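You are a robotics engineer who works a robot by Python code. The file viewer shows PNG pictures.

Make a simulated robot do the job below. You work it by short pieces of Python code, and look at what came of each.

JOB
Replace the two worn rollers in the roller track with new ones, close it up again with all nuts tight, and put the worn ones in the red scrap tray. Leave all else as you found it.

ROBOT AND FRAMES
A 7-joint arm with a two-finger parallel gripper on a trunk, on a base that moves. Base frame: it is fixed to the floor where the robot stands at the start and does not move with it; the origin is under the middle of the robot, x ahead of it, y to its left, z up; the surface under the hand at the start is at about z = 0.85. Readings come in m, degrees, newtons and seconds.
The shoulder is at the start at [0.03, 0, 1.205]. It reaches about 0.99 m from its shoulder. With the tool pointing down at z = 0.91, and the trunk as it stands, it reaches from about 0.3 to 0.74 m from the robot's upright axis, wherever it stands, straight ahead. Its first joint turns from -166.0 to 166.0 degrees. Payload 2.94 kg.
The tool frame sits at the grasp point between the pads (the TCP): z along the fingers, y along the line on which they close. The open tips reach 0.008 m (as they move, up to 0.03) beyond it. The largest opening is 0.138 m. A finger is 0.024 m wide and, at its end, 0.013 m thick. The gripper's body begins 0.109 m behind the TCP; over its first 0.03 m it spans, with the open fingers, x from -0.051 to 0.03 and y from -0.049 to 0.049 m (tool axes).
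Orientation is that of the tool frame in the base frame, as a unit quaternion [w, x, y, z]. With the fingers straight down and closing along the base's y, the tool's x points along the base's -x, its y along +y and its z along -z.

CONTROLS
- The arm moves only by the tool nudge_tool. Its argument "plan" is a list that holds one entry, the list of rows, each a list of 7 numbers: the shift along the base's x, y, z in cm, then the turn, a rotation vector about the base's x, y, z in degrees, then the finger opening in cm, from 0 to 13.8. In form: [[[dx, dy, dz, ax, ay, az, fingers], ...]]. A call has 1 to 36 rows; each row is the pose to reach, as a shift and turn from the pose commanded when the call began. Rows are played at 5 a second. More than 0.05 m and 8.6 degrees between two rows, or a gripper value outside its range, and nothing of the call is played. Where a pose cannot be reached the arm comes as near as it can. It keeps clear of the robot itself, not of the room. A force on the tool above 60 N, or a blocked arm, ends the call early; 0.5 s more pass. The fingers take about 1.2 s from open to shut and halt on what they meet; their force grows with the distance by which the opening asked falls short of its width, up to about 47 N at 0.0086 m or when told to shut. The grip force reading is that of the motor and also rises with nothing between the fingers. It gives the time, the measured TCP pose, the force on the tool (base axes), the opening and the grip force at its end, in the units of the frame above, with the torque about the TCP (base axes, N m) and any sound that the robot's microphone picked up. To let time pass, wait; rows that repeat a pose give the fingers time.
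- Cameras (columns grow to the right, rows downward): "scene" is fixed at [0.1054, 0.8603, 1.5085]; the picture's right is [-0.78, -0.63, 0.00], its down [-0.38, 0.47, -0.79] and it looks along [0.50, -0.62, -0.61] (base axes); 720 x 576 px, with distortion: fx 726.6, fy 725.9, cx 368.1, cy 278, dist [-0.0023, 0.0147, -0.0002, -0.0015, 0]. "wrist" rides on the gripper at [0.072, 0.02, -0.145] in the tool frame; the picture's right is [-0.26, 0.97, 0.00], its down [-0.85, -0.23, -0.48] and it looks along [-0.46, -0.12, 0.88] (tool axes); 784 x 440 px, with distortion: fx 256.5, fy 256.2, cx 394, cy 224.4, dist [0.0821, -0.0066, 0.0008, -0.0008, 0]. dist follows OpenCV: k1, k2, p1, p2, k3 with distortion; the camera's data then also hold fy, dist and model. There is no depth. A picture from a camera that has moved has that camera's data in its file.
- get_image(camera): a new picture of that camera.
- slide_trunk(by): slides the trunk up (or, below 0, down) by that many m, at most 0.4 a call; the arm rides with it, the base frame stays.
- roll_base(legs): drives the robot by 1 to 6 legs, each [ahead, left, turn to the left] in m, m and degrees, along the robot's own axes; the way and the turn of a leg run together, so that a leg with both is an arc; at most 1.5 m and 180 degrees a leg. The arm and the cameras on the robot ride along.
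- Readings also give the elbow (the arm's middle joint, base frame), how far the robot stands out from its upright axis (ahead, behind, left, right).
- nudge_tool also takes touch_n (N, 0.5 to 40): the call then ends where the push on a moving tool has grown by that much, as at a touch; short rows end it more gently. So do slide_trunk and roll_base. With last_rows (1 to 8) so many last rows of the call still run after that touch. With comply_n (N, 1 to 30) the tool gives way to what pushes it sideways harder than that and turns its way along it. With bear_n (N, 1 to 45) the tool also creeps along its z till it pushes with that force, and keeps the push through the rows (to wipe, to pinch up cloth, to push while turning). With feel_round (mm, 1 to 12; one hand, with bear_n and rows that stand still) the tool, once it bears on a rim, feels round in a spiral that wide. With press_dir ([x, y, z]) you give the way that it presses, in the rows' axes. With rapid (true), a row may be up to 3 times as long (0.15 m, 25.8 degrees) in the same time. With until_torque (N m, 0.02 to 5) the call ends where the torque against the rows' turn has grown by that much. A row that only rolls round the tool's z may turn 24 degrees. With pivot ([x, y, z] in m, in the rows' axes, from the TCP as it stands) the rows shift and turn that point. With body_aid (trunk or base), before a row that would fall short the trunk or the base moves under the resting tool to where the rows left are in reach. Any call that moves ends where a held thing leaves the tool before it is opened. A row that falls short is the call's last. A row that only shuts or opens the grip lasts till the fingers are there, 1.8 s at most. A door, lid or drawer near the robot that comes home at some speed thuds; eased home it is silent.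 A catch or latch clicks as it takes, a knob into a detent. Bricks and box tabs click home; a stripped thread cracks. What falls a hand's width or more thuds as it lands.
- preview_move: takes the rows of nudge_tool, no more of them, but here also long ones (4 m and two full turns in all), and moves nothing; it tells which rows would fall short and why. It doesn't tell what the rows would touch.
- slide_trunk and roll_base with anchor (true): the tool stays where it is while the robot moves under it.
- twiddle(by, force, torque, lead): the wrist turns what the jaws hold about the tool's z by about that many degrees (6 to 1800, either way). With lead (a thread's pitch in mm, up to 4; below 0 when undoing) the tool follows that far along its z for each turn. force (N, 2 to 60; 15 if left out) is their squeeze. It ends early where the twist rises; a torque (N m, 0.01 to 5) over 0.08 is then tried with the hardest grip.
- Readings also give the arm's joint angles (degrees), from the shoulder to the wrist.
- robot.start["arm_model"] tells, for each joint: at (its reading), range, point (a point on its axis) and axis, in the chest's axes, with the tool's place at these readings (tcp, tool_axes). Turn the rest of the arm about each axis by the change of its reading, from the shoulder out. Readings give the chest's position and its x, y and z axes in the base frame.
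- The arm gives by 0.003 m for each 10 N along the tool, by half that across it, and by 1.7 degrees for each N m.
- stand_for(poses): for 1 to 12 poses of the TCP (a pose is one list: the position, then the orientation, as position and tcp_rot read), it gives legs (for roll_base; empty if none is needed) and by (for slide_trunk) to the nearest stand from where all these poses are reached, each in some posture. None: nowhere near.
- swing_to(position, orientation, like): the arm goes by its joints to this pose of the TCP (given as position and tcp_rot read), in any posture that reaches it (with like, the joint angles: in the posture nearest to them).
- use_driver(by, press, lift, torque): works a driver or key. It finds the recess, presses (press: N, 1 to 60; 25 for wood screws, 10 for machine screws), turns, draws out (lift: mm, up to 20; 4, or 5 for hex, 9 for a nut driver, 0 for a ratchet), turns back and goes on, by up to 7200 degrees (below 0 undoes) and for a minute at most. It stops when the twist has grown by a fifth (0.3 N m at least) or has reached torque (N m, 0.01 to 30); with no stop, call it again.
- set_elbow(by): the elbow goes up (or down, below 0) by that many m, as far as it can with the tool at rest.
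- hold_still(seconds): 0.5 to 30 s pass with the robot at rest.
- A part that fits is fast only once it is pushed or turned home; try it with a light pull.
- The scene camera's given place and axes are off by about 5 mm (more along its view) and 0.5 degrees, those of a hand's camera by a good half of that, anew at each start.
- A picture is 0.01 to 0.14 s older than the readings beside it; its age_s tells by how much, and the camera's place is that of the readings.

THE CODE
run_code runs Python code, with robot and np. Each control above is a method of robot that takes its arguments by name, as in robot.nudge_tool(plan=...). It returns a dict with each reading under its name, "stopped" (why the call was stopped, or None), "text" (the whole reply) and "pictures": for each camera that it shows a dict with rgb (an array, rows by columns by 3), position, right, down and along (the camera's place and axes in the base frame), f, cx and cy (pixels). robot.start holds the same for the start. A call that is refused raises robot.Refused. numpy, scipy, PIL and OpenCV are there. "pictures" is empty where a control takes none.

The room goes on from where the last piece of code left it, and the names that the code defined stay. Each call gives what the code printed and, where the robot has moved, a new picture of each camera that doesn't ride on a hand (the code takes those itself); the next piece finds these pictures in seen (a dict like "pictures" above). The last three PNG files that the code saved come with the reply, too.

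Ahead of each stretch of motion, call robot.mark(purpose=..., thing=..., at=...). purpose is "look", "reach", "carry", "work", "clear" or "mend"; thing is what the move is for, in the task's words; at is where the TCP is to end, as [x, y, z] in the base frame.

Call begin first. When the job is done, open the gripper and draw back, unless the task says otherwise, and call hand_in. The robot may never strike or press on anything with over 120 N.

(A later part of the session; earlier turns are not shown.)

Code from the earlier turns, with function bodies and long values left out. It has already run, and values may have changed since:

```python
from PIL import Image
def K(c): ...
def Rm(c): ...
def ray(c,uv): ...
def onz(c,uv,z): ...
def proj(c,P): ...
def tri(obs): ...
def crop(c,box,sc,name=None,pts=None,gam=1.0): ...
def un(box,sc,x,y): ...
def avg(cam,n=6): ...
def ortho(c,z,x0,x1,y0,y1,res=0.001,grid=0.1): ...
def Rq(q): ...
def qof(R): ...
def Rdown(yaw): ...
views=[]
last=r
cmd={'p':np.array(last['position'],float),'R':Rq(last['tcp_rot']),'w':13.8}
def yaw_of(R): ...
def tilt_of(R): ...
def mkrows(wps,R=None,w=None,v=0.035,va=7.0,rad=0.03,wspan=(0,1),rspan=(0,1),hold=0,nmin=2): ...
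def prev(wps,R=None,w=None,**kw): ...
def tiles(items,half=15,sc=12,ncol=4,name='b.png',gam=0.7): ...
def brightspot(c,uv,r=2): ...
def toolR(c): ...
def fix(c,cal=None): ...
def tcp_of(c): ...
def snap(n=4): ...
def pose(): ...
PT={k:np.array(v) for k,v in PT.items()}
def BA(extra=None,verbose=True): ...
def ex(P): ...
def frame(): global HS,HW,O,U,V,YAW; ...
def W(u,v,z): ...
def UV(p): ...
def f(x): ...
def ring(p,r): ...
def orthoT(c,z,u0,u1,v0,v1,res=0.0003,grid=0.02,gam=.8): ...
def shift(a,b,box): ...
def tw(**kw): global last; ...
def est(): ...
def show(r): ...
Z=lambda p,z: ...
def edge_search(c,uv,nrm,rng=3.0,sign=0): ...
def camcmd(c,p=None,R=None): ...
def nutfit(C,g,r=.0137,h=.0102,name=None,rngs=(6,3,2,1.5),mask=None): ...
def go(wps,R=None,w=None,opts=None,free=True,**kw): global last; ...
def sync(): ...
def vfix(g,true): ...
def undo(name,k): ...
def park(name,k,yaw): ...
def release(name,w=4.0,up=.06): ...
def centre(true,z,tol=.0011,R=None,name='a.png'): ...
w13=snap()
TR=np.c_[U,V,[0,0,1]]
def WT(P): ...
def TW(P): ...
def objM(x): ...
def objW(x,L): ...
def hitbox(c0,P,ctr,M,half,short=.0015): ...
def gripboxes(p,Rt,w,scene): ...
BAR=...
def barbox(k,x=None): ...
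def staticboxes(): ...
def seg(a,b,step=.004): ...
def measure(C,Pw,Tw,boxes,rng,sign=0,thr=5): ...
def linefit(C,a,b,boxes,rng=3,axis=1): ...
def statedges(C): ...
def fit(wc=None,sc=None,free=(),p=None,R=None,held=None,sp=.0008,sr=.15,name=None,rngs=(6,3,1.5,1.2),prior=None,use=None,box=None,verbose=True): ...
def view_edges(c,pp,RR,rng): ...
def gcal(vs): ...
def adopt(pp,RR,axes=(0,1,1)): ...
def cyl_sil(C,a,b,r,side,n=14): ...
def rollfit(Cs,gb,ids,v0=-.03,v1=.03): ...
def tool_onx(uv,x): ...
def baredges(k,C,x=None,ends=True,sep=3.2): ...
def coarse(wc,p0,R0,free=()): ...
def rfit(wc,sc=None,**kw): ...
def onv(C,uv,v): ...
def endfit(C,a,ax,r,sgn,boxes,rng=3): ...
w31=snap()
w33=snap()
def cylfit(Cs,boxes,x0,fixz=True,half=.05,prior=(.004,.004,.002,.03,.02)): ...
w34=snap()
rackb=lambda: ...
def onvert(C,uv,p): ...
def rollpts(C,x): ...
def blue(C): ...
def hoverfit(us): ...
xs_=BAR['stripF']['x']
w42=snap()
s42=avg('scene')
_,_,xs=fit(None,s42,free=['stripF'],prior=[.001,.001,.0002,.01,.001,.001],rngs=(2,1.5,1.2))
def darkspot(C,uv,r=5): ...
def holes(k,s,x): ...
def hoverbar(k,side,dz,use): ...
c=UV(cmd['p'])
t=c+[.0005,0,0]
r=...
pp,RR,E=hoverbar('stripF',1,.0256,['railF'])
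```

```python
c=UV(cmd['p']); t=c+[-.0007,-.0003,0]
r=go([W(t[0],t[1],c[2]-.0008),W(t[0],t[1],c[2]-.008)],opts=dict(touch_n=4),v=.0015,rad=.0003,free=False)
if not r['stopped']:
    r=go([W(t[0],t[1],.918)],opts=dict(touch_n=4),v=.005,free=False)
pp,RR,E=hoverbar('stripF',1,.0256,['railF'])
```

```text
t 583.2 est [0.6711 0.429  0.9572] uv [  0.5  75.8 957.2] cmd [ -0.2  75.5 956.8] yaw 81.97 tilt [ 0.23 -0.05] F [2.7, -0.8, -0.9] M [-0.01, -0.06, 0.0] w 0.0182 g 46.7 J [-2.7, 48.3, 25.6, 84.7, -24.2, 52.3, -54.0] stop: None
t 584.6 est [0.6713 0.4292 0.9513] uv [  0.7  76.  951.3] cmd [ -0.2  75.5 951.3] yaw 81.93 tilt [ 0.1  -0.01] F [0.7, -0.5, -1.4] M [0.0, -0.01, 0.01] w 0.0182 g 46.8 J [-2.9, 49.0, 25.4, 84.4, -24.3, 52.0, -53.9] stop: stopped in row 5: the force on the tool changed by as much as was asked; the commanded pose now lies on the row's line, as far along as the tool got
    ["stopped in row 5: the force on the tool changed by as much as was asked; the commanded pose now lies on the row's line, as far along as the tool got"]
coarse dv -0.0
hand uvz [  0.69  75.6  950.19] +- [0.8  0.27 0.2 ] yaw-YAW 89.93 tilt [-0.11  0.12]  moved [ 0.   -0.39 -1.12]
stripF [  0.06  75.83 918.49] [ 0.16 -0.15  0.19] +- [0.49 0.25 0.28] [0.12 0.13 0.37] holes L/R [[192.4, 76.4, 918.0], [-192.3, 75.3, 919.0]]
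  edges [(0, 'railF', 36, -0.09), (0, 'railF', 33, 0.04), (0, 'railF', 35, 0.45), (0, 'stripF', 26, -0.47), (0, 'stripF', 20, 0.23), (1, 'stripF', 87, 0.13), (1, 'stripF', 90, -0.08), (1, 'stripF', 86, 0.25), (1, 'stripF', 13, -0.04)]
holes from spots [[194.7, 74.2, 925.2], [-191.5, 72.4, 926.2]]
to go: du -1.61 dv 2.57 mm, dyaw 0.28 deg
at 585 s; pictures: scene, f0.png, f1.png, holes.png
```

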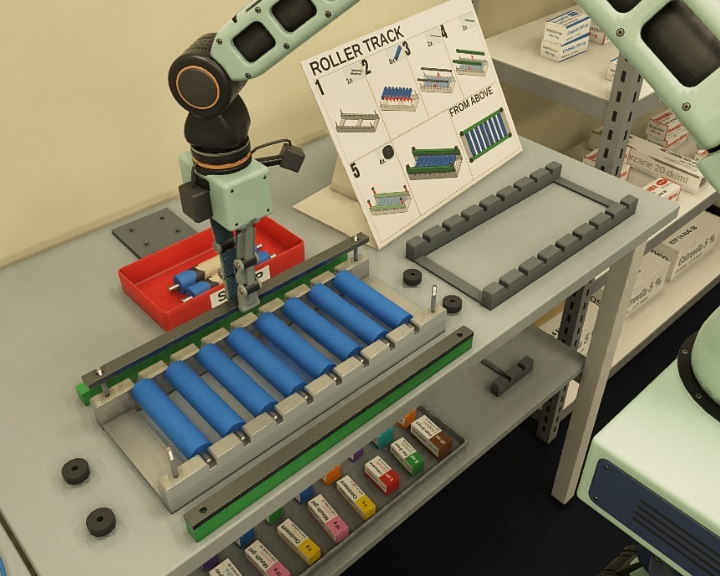

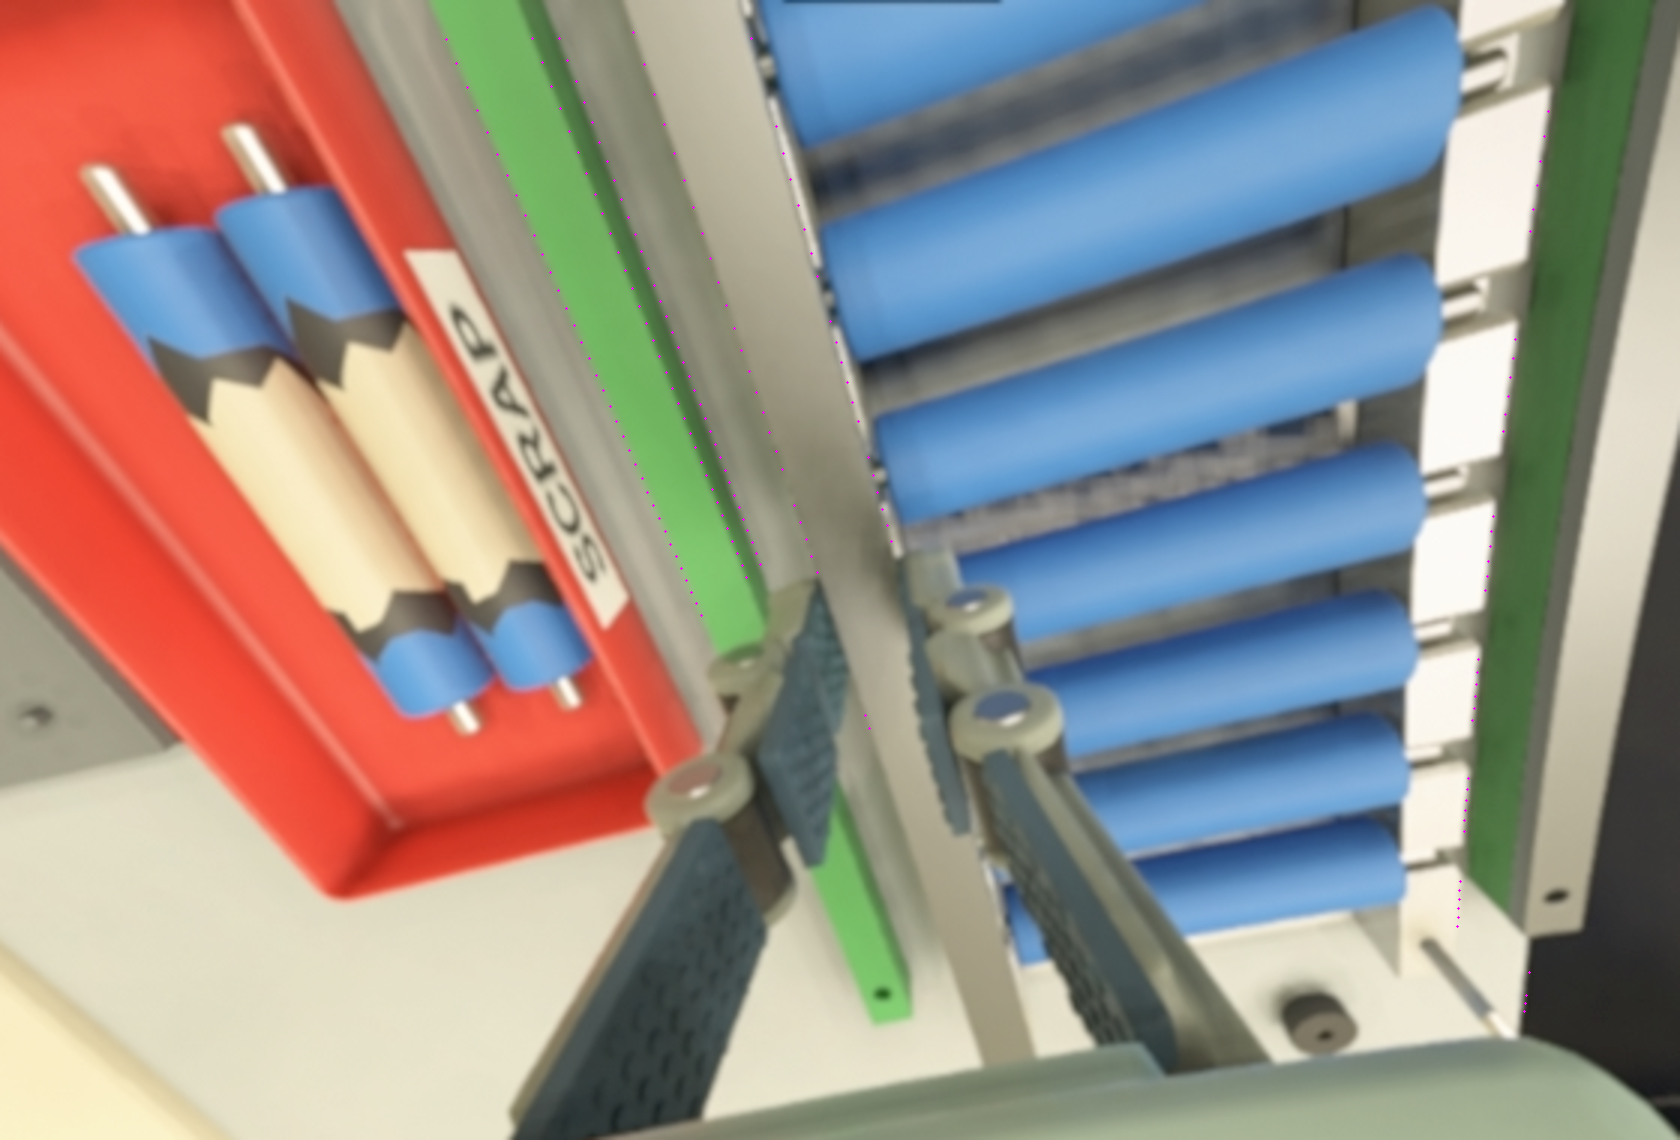

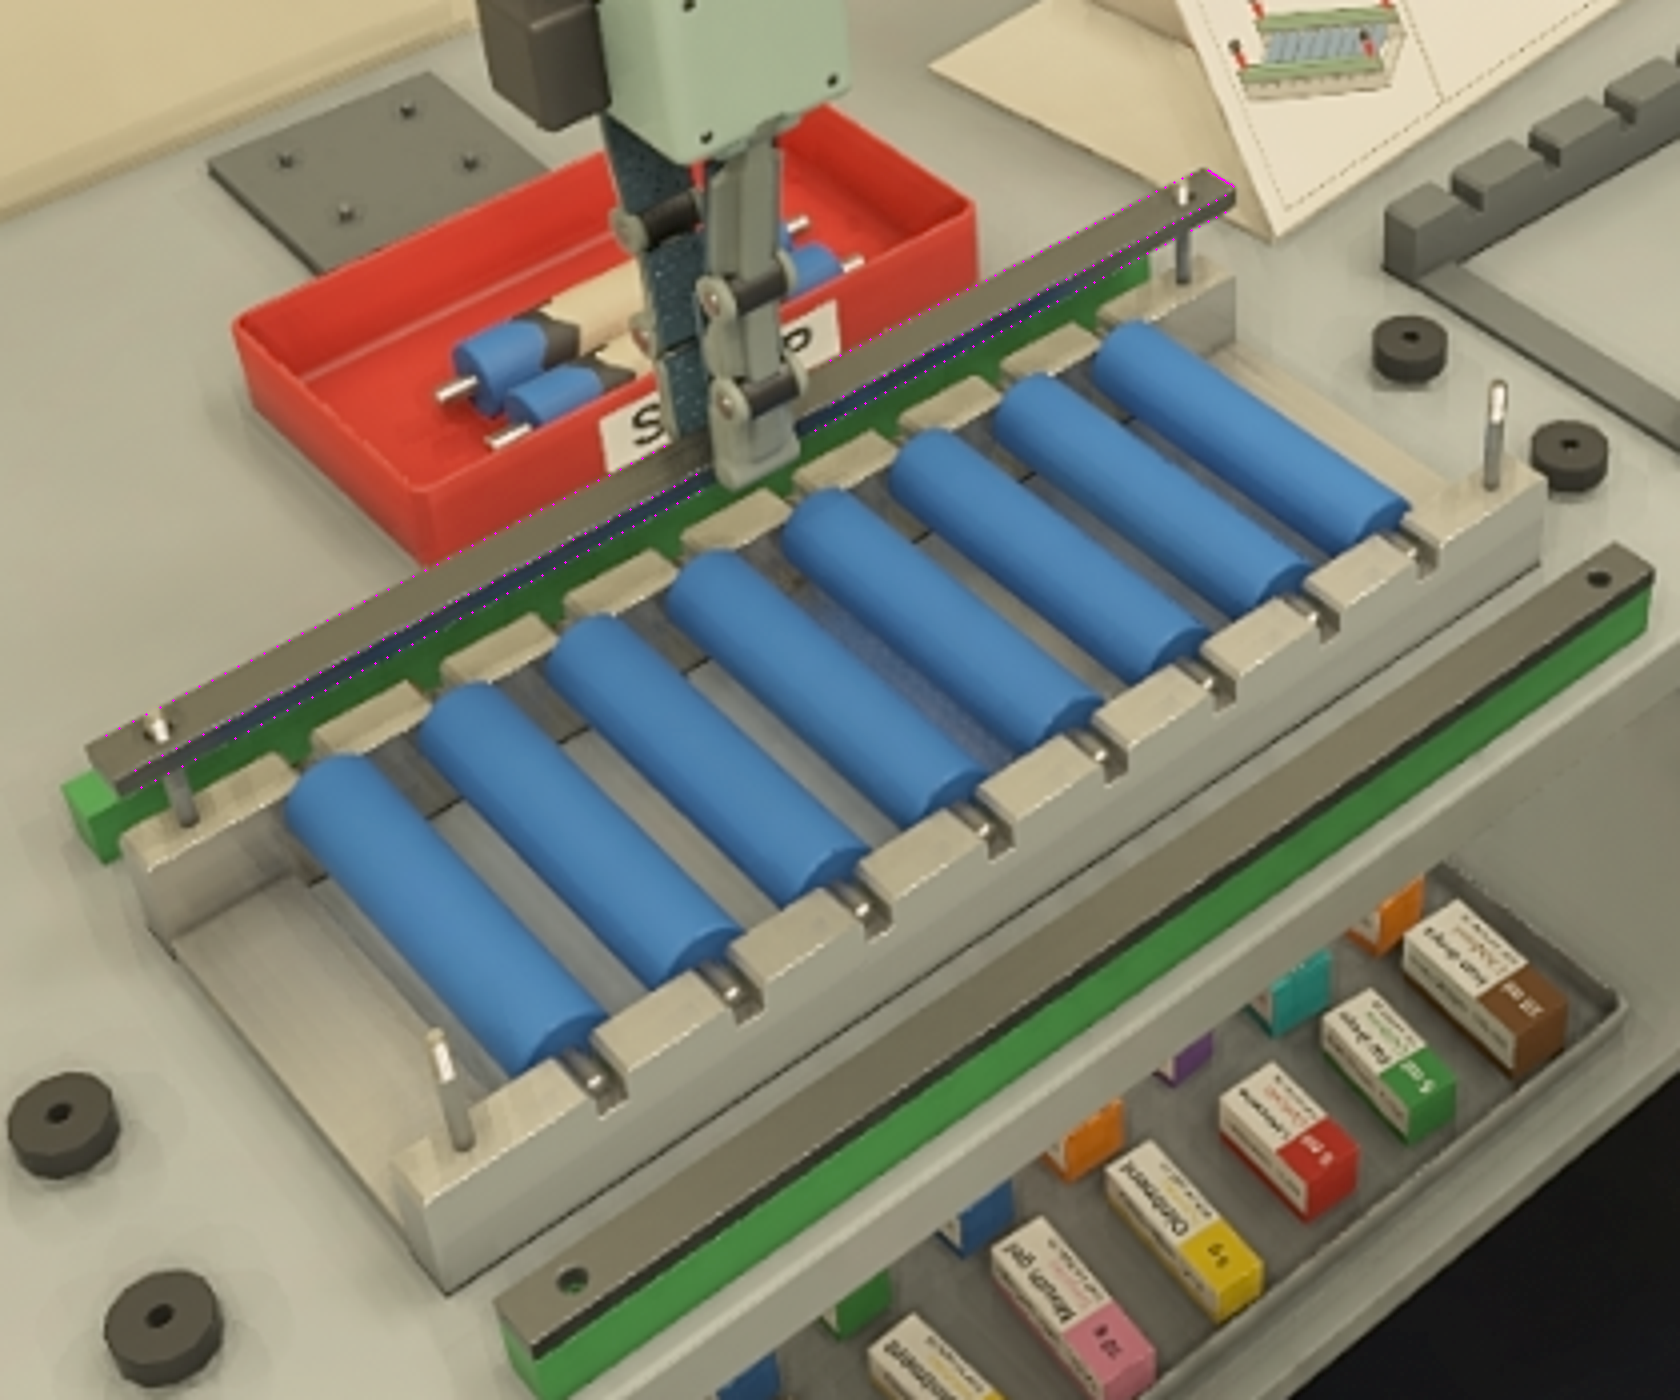

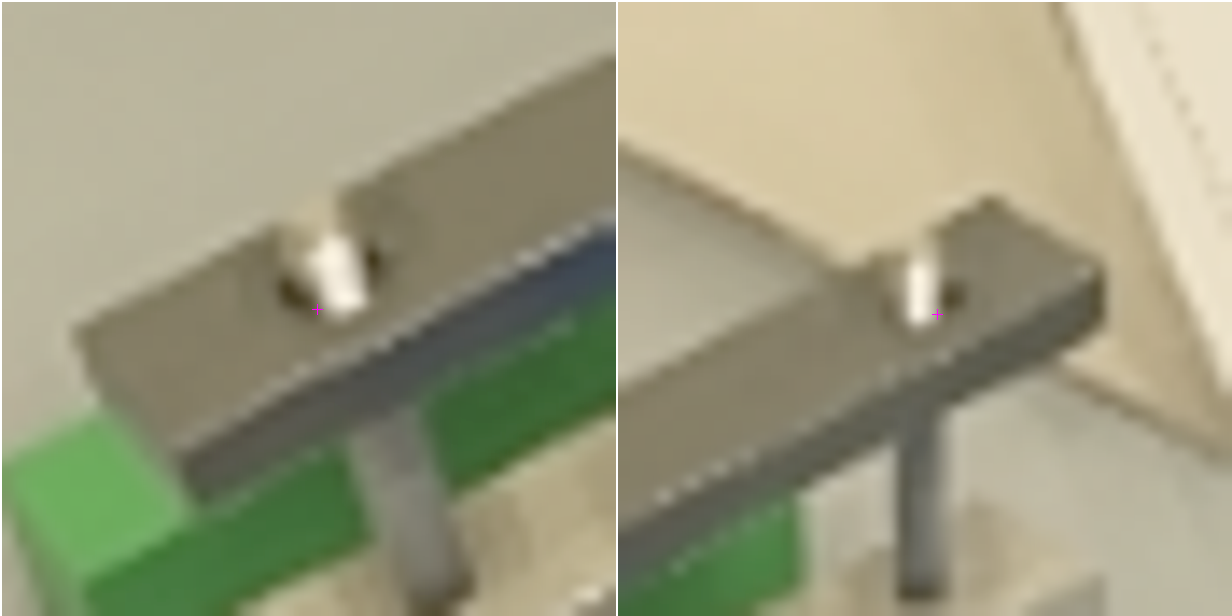

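```python
c=UV(cmd['p']); t=c+[.0003,.0008,0]
r=go([W(t[0],t[1],c[2]-.003),W(t[0],t[1],.919)],opts=dict(touch_n=6),v=.005,rad=.001,free=False)
w=snap(); s=avg('scene')
BAR['stripF']['x']=np.array([0,HW,UV(est()[0])[2]-.033,0,0,0])
pp,RR,xs=rfit(w,s,free=['stripF'],held=('stripF',.0256),use=['railF'])
crop(s,(60,210,400,440),5,'b.png',gam=.8);
```

```text
t 585.8 est [0.6713 0.4292 0.9511] uv [  0.7  76.  951.1] cmd [  0.7  76.  951.1] yaw 81.93 tilt [ 0.11 -0.02] F [0.3, -0.6, -0.2] M [0.01, -0.02, 0.01] w 0.0182 g 46.9 J [-2.9, 49.0, 25.3, 84.4, -24.3, 52.0, -53.9] stop: stopped in row 3: the force on the tool changed by as much as was asked; the commanded pose now lies on the row's line, as far along as the tool got
    ["stopped in row 3: the force on the tool changed by as much as was asked; the commanded pose now lies on the row's line, as far along as the tool got"]
coarse dv -0.0
hand uvz [  0.72  75.83 949.91] +- [0.8  0.26 0.2 ] yaw-YAW 89.94 tilt [-0.18  0.14]  moved [ 0.01 -0.14 -1.24]
stripF [ -0.03  76.03 918.15] [ 0.16 -0.17  0.2 ] +- [0.48 0.24 0.27] [0.12 0.13 0.37] holes L/R [[192.3, 76.6, 917.6], [-192.4, 75.5, 918.7]]
  edges [(0, 'railF', 36, -0.12), (0, 'railF', 33, 0.08), (0, 'railF', 35, 0.45), (0, 'stripF', 25, -0.43), (0, 'stripF', 19, 0.19), (1, 'stripF', 86, 0.16), (1, 'stripF', 90, -0.07), (1, 'stripF', 89, 0.19), (1, 'stripF', 13, -0.01)]
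at 586 s; pictures: scene, b.png
```

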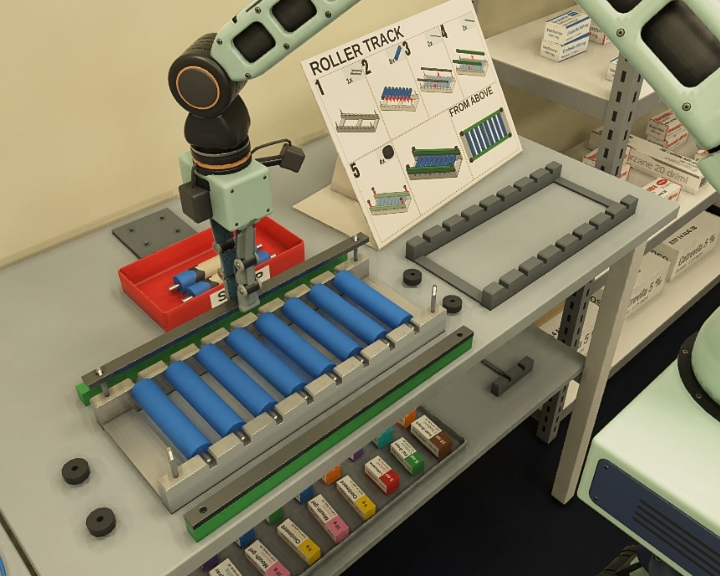

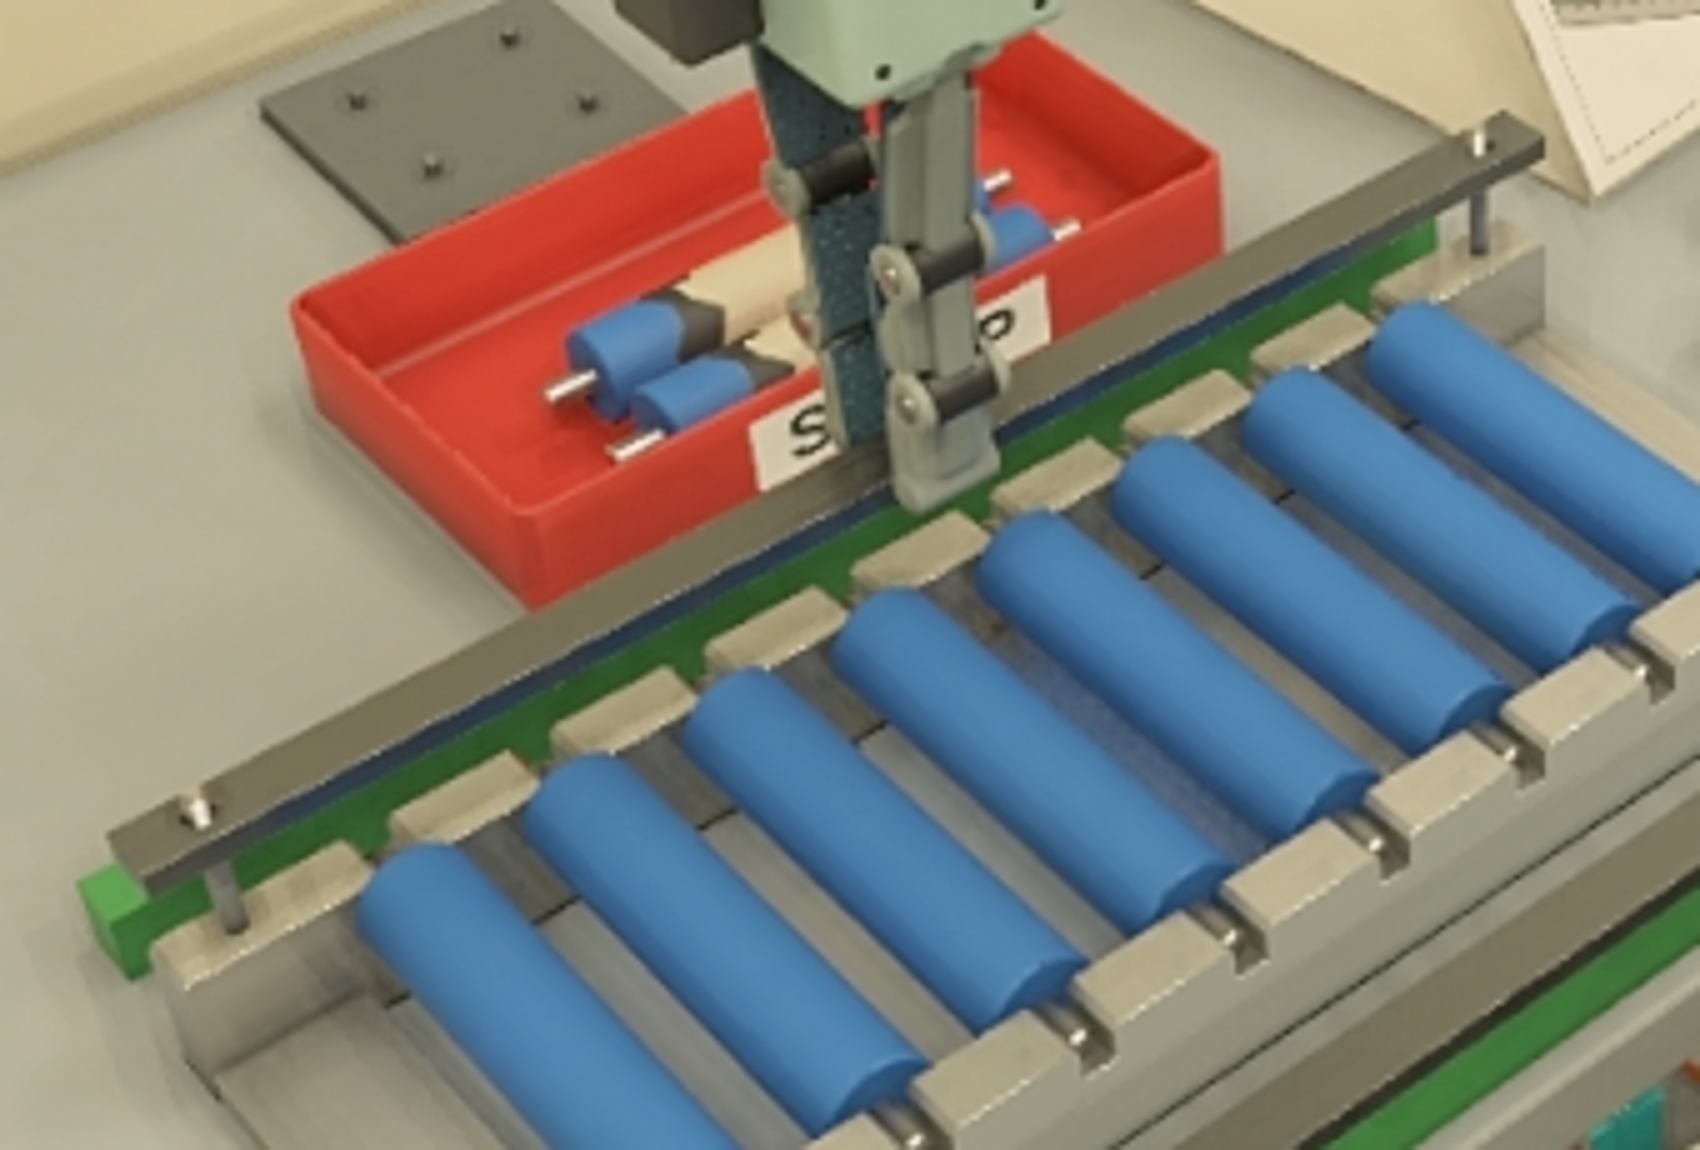

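```python
Ss=fix(s42)
T=[]
for k in ('NL','NR','FL','FR'):
    P=np.array([Z(PT[k],z) for z in (.889,.90,.91,.92,.93,.9345)]); cu=proj(Ss,Z(PT[k],.912))[0].astype(int)
    T.append(crop(Ss,(cu[0]-12,cu[1]-22,cu[0]+12,cu[1]+22),16,pts=P,gam=.8))
Image.fromarray(np.hstack(T)).save('a.png')
cands=[c for c in views if c is w31 or c is w33 or c is w34]
A=crop(w31,(480,275,545,345),14,gam=.8); B=crop(w33,(100,0,165,70),14,gam=.8)
Image.fromarray(np.hstack([A,B])).save('b.png')
crop(w13,(170,360,230,420),16,'c.png',gam=.8);
```

```text
at 586 s; pictures: a.png, b.png, c.png
```

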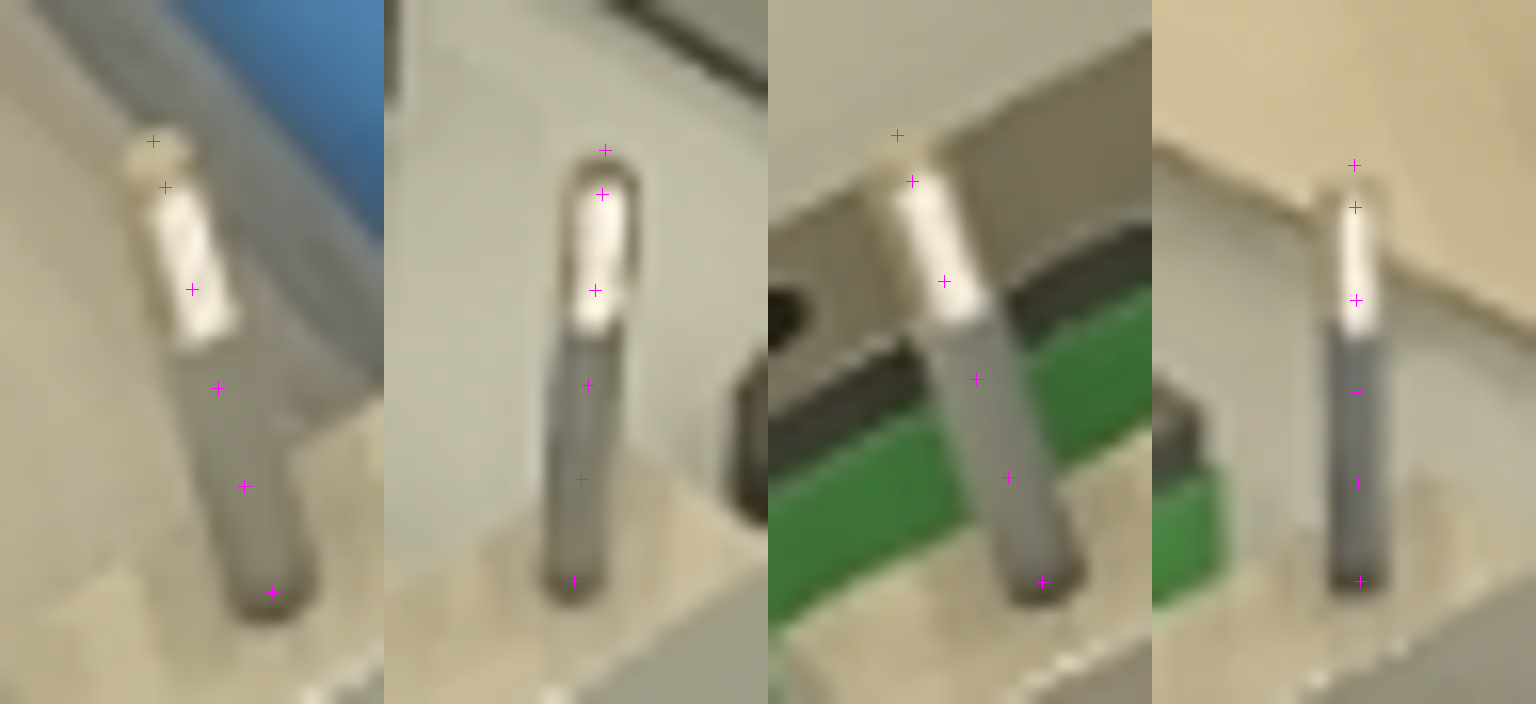

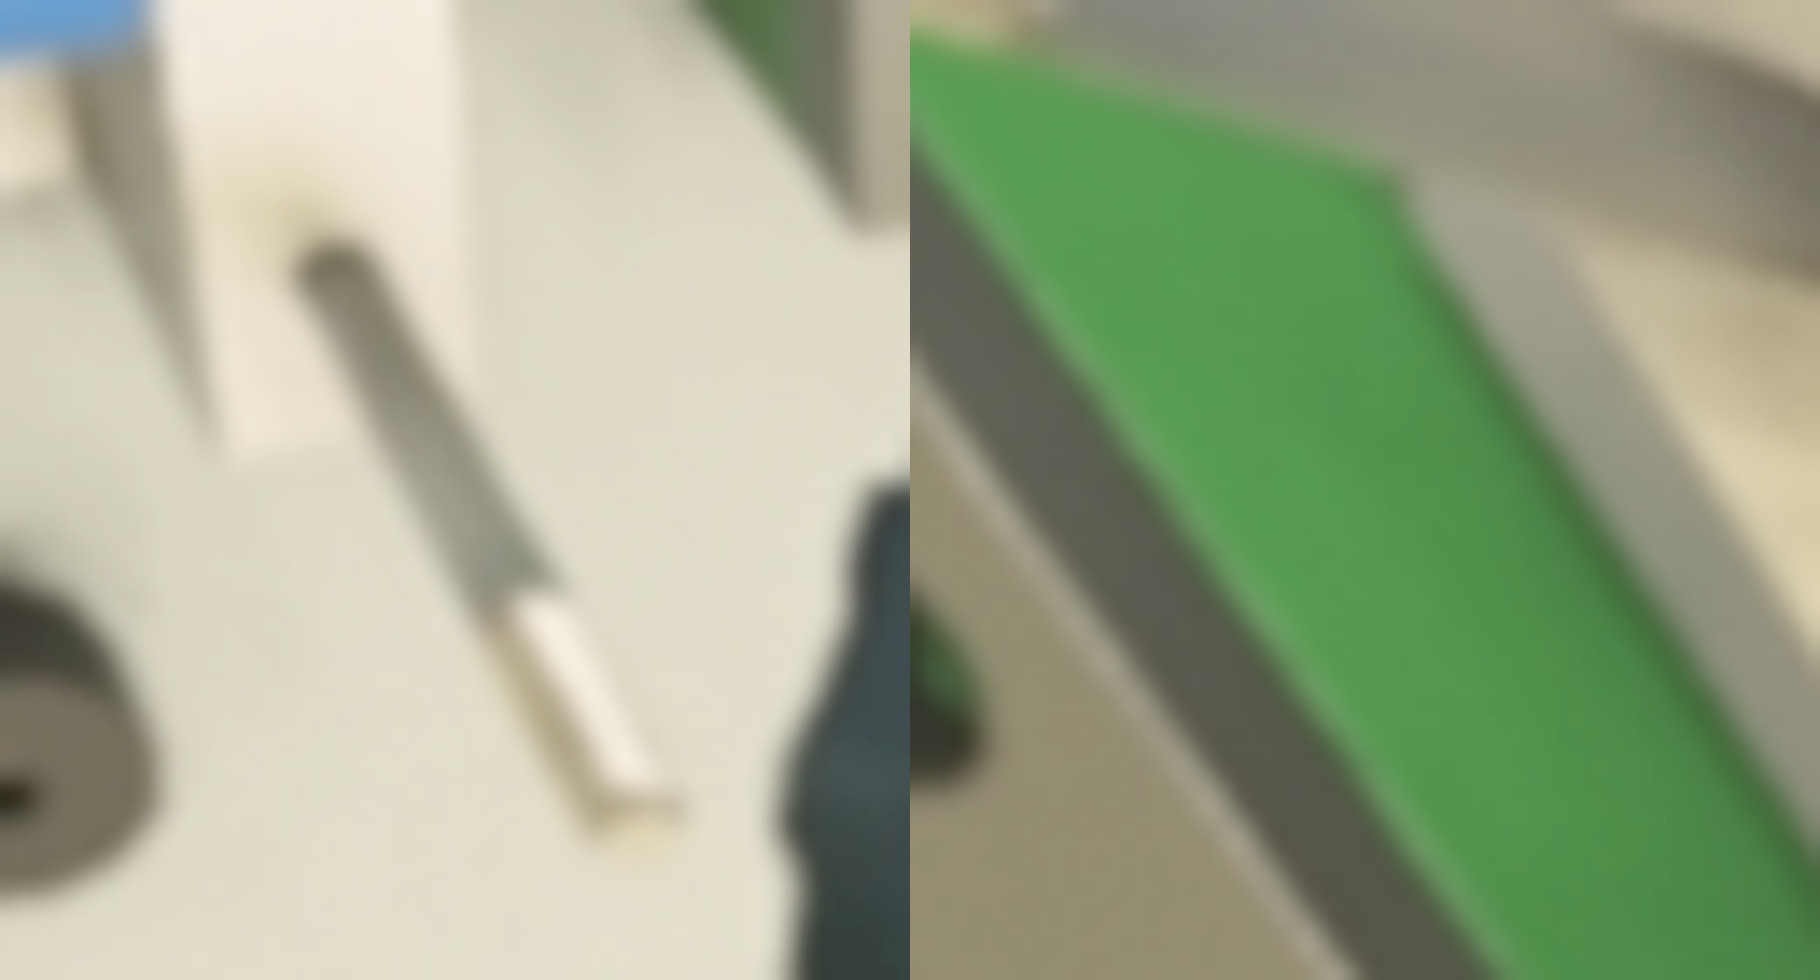

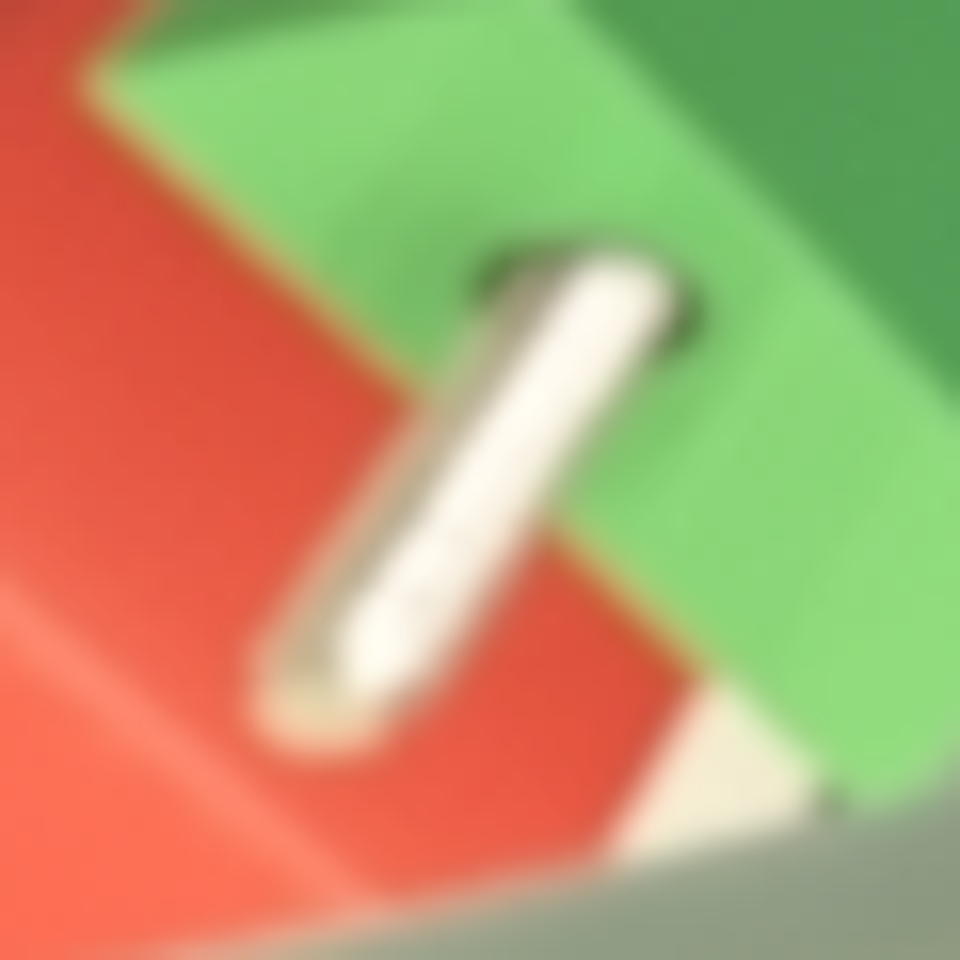

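```python
import inspect
s=avg('scene'); w=snap()
Image.fromarray(s['rgb'].astype(np.uint8)).resize((1440,1152),Image.LANCZOS).save('s.png')
Image.fromarray(w['rgb'].astype(np.uint8)).resize((1568,880),Image.LANCZOS).save('w.png')
print(last['text'])
```

```text
t: 585.8
position: [0.6716, 0.4292, 0.9508]
tcp_rot: [0.001, -0.656, 0.755, -0.001]
ft_force: [0.3, -0.6, -0.2]
moment: [0.01, -0.02, 0.01]
width: 0.0182
gripper_force: 46.9
joint angles: [-2.9, 49.0, 25.3, 84.4, -24.3, 52.0, -53.9]
elbow: [0.4027, 0.3012, 1.4133]
joints allow a turn about the tool's z of: [280.0, -140.0]
trunk travel left (down, up): [-0.422, 0.032]
robot x, y, heading: [0.0808, 0.3146, -8.1]
stands out: [0.622, 0.283, 0.283, 0.283]
chest position: [0.0803, 0.3177, 1.2]
chest axes: [[0.9909, -0.1343, 0.0], [0.1343, 0.9909, 0.0], [0.0, 0.0, 1.0]]
stopped in row 3: the force on the tool changed by as much as was asked; the commanded pose now lies on the row's line, as far along as the tool got
at 586 s; pictures: s.png, w.png
```

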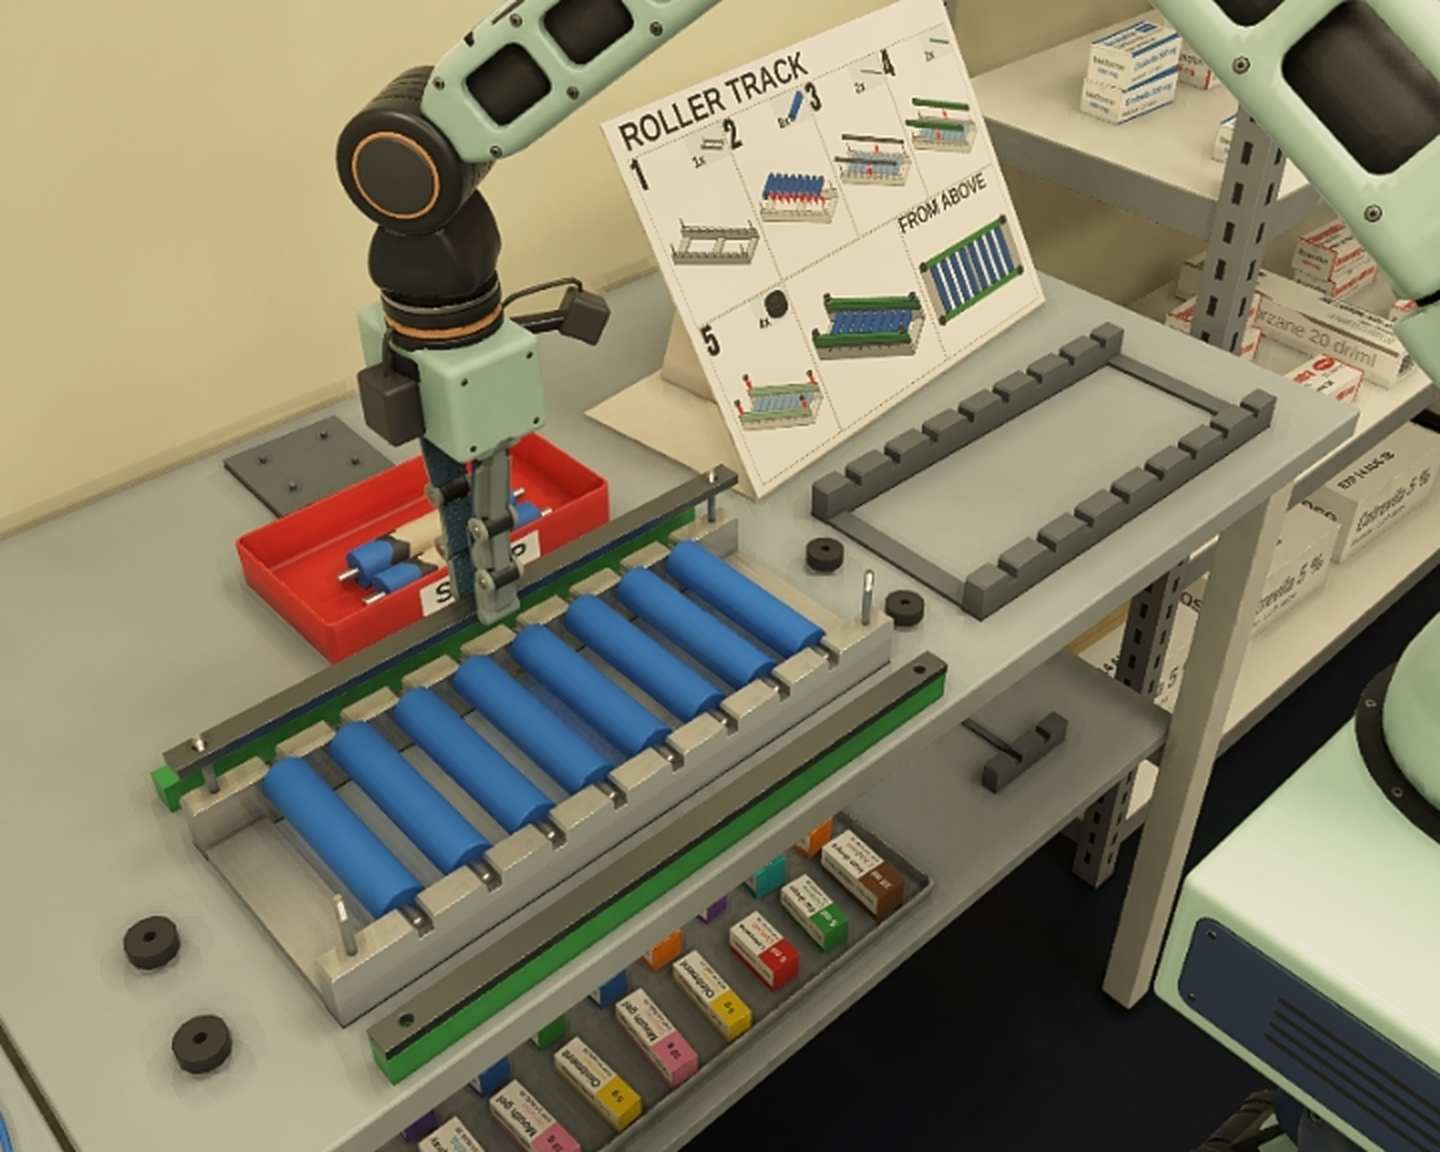

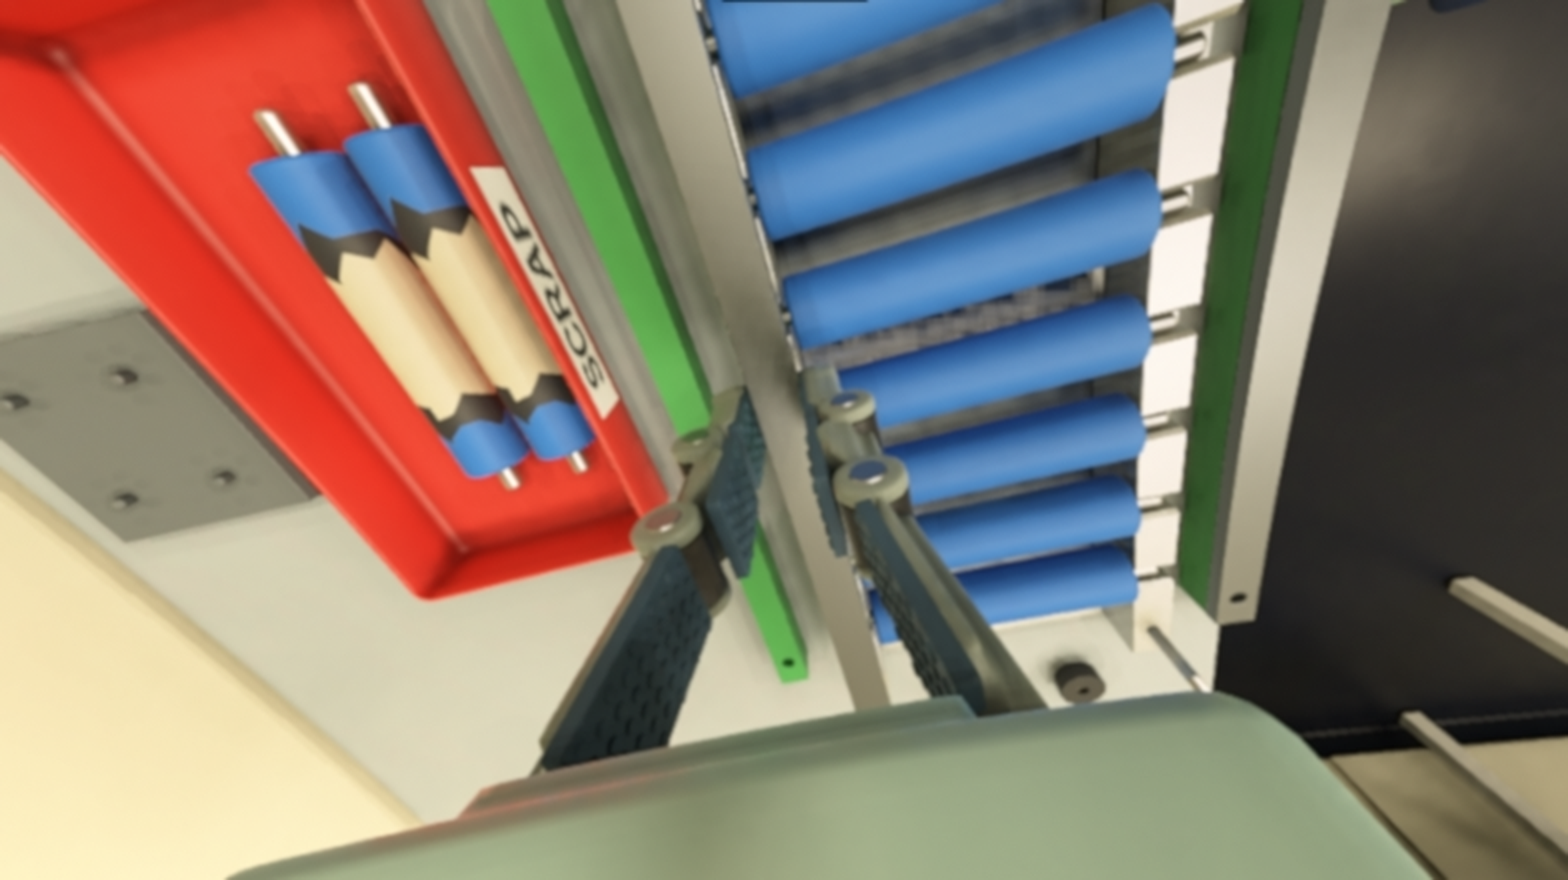

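```python
s=avg('scene',10) if 'n' in inspect.signature(avg).parameters else avg('scene')
C=fix(s)
ims=[]
for sg in (1,-1):
    P=W(sg*HS,HW,0.925); cu=proj(C,P)[0]; box=(int(cu[0])-25,int(cu[1])-22,int(cu[0])+25,int(cu[1])+28)
    ims.append(crop(C,box,14,gam=.7,pts=np.array([W(sg*HS,HW,z) for z in (0.889,0.918,0.9252,0.933)])))
Image.fromarray(np.hstack(ims)).save('a.png')
```

```text
at 586 s; pictures: a.png
```

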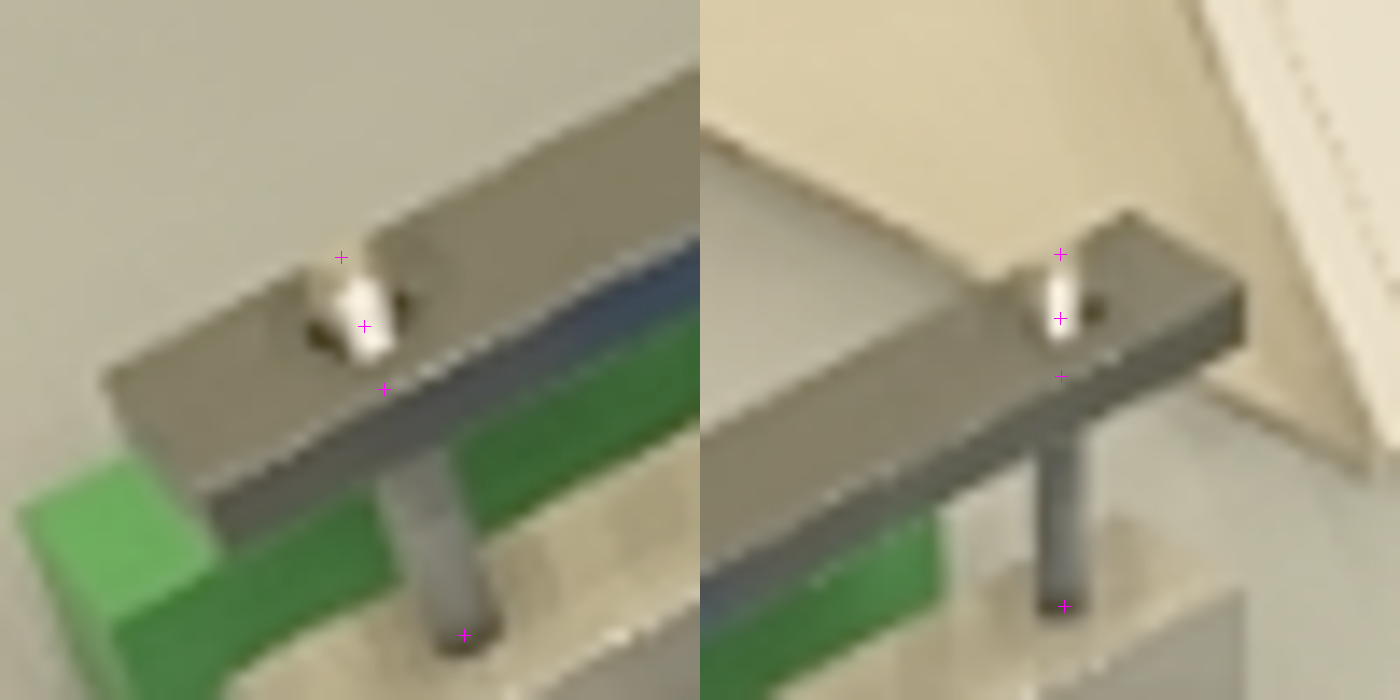

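```python
robot.mark(purpose='carry',thing='far dark strip',at=W(0.0005,0.0768,0.922).tolist())
p=cmd['p']+TR@np.array([-0.0002,0.0008,0.001])
go([p],v=.012,hold=2,free=False)
go([Z(p,0.9215)],v=.005,opts=dict(touch_n=5),free=False)
```

```text
t 586.7 est [0.6713 0.4292 0.9514] uv [  0.7  76.  951.4] cmd [  0.5  76.8 952.1] yaw 81.93 tilt [-0.   -0.01] F [0.2, -0.1, -2.1] M [0.03, 0.0, 0.02] w 0.0182 g 46.4 J [-2.9, 49.0, 25.4, 84.4, -24.3, 52.1, -54.0] stop: None
    ['mean force: [0.47, 0.2, -1.32]']
t 587.9 est [0.6709 0.4296 0.9507] uv [  1.1  75.5 950.7] cmd [  0.5  76.8 950.7] yaw 81.93 tilt [ 0.14 -0.04] F [1.1, 0.5, -1.3] M [0.0, -0.02, 0.01] w 0.0182 g 46.4 J [-3.0, 49.1, 25.3, 84.4, -24.3, 51.9, -53.9] stop: stopped in row 3: the force on the tool changed by as much as was asked; the commanded pose now lies on the row's line, as far along as the tool got
    ["stopped in row 3: the force on the tool changed by as much as was asked; the commanded pose now lies on the row's line, as far along as the tool got"]
at 588 s; pictures: scene
```

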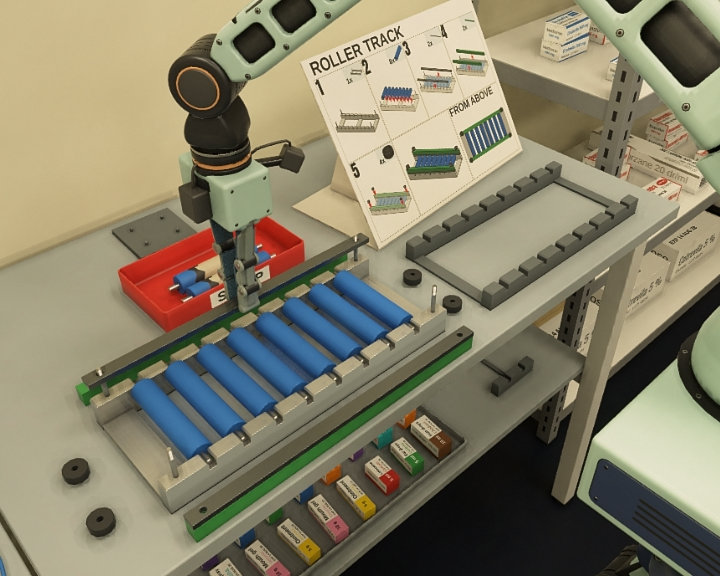

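```python
robot.mark(purpose='work',thing='far dark strip',at=W(0.0005,0.0765,0.922).tolist())
r=robot.nudge_tool(plan=[[[0,0,0,0,0,0,0]]*6],bear_n=3); last=r; show(r)
print('F uv',TR.T@np.array(r['ft_force']),'M uv',TR.T@np.array(r['moment']))
print([ (robot.get_image(camera='wrist').get('ft_force'),robot.get_image(camera='wrist').get('moment')) for i in range(4)])
s=avg('scene',10);C=fix(s)
ims=[]
for sg in (1,-1):
    P=W(sg*HS,HW,0.925); cu=proj(C,P)[0]; box=(int(cu[0])-25,int(cu[1])-22,int(cu[0])+25,int(cu[1])+28)
    ims.append(crop(C,box,14,gam=.7,pts=np.array([W(sg*HS,HW,z) for z in (0.889,0.918,0.9252,0.933)])))
Image.fromarray(np.hstack(ims)).save('a.png')
```

```text
t 589.4 est [0.6711 0.4285 0.9437] uv [  0.   75.9 943.7] cmd [  0.5  76.8 950.7] yaw 81.94 tilt [ 0.01 -0.04] F [0.2, 0.9, -1.6] M [0.0, -0.05, -0.02] w 0.0182 g 46.0 J [-3.1, 49.8, 25.1, 84.4, -24.5, 51.3, -53.8] stop: None
    ['mean force: [0.43, -0.17, -1.62]']
F uv [ 0.9192  0.0711 -1.6   ] M uv [-0.0495  0.0071 -0.02  ]
[(None, None), (None, None), (None, None), (None, None)]
at 589 s; pictures: scene, a.png
```

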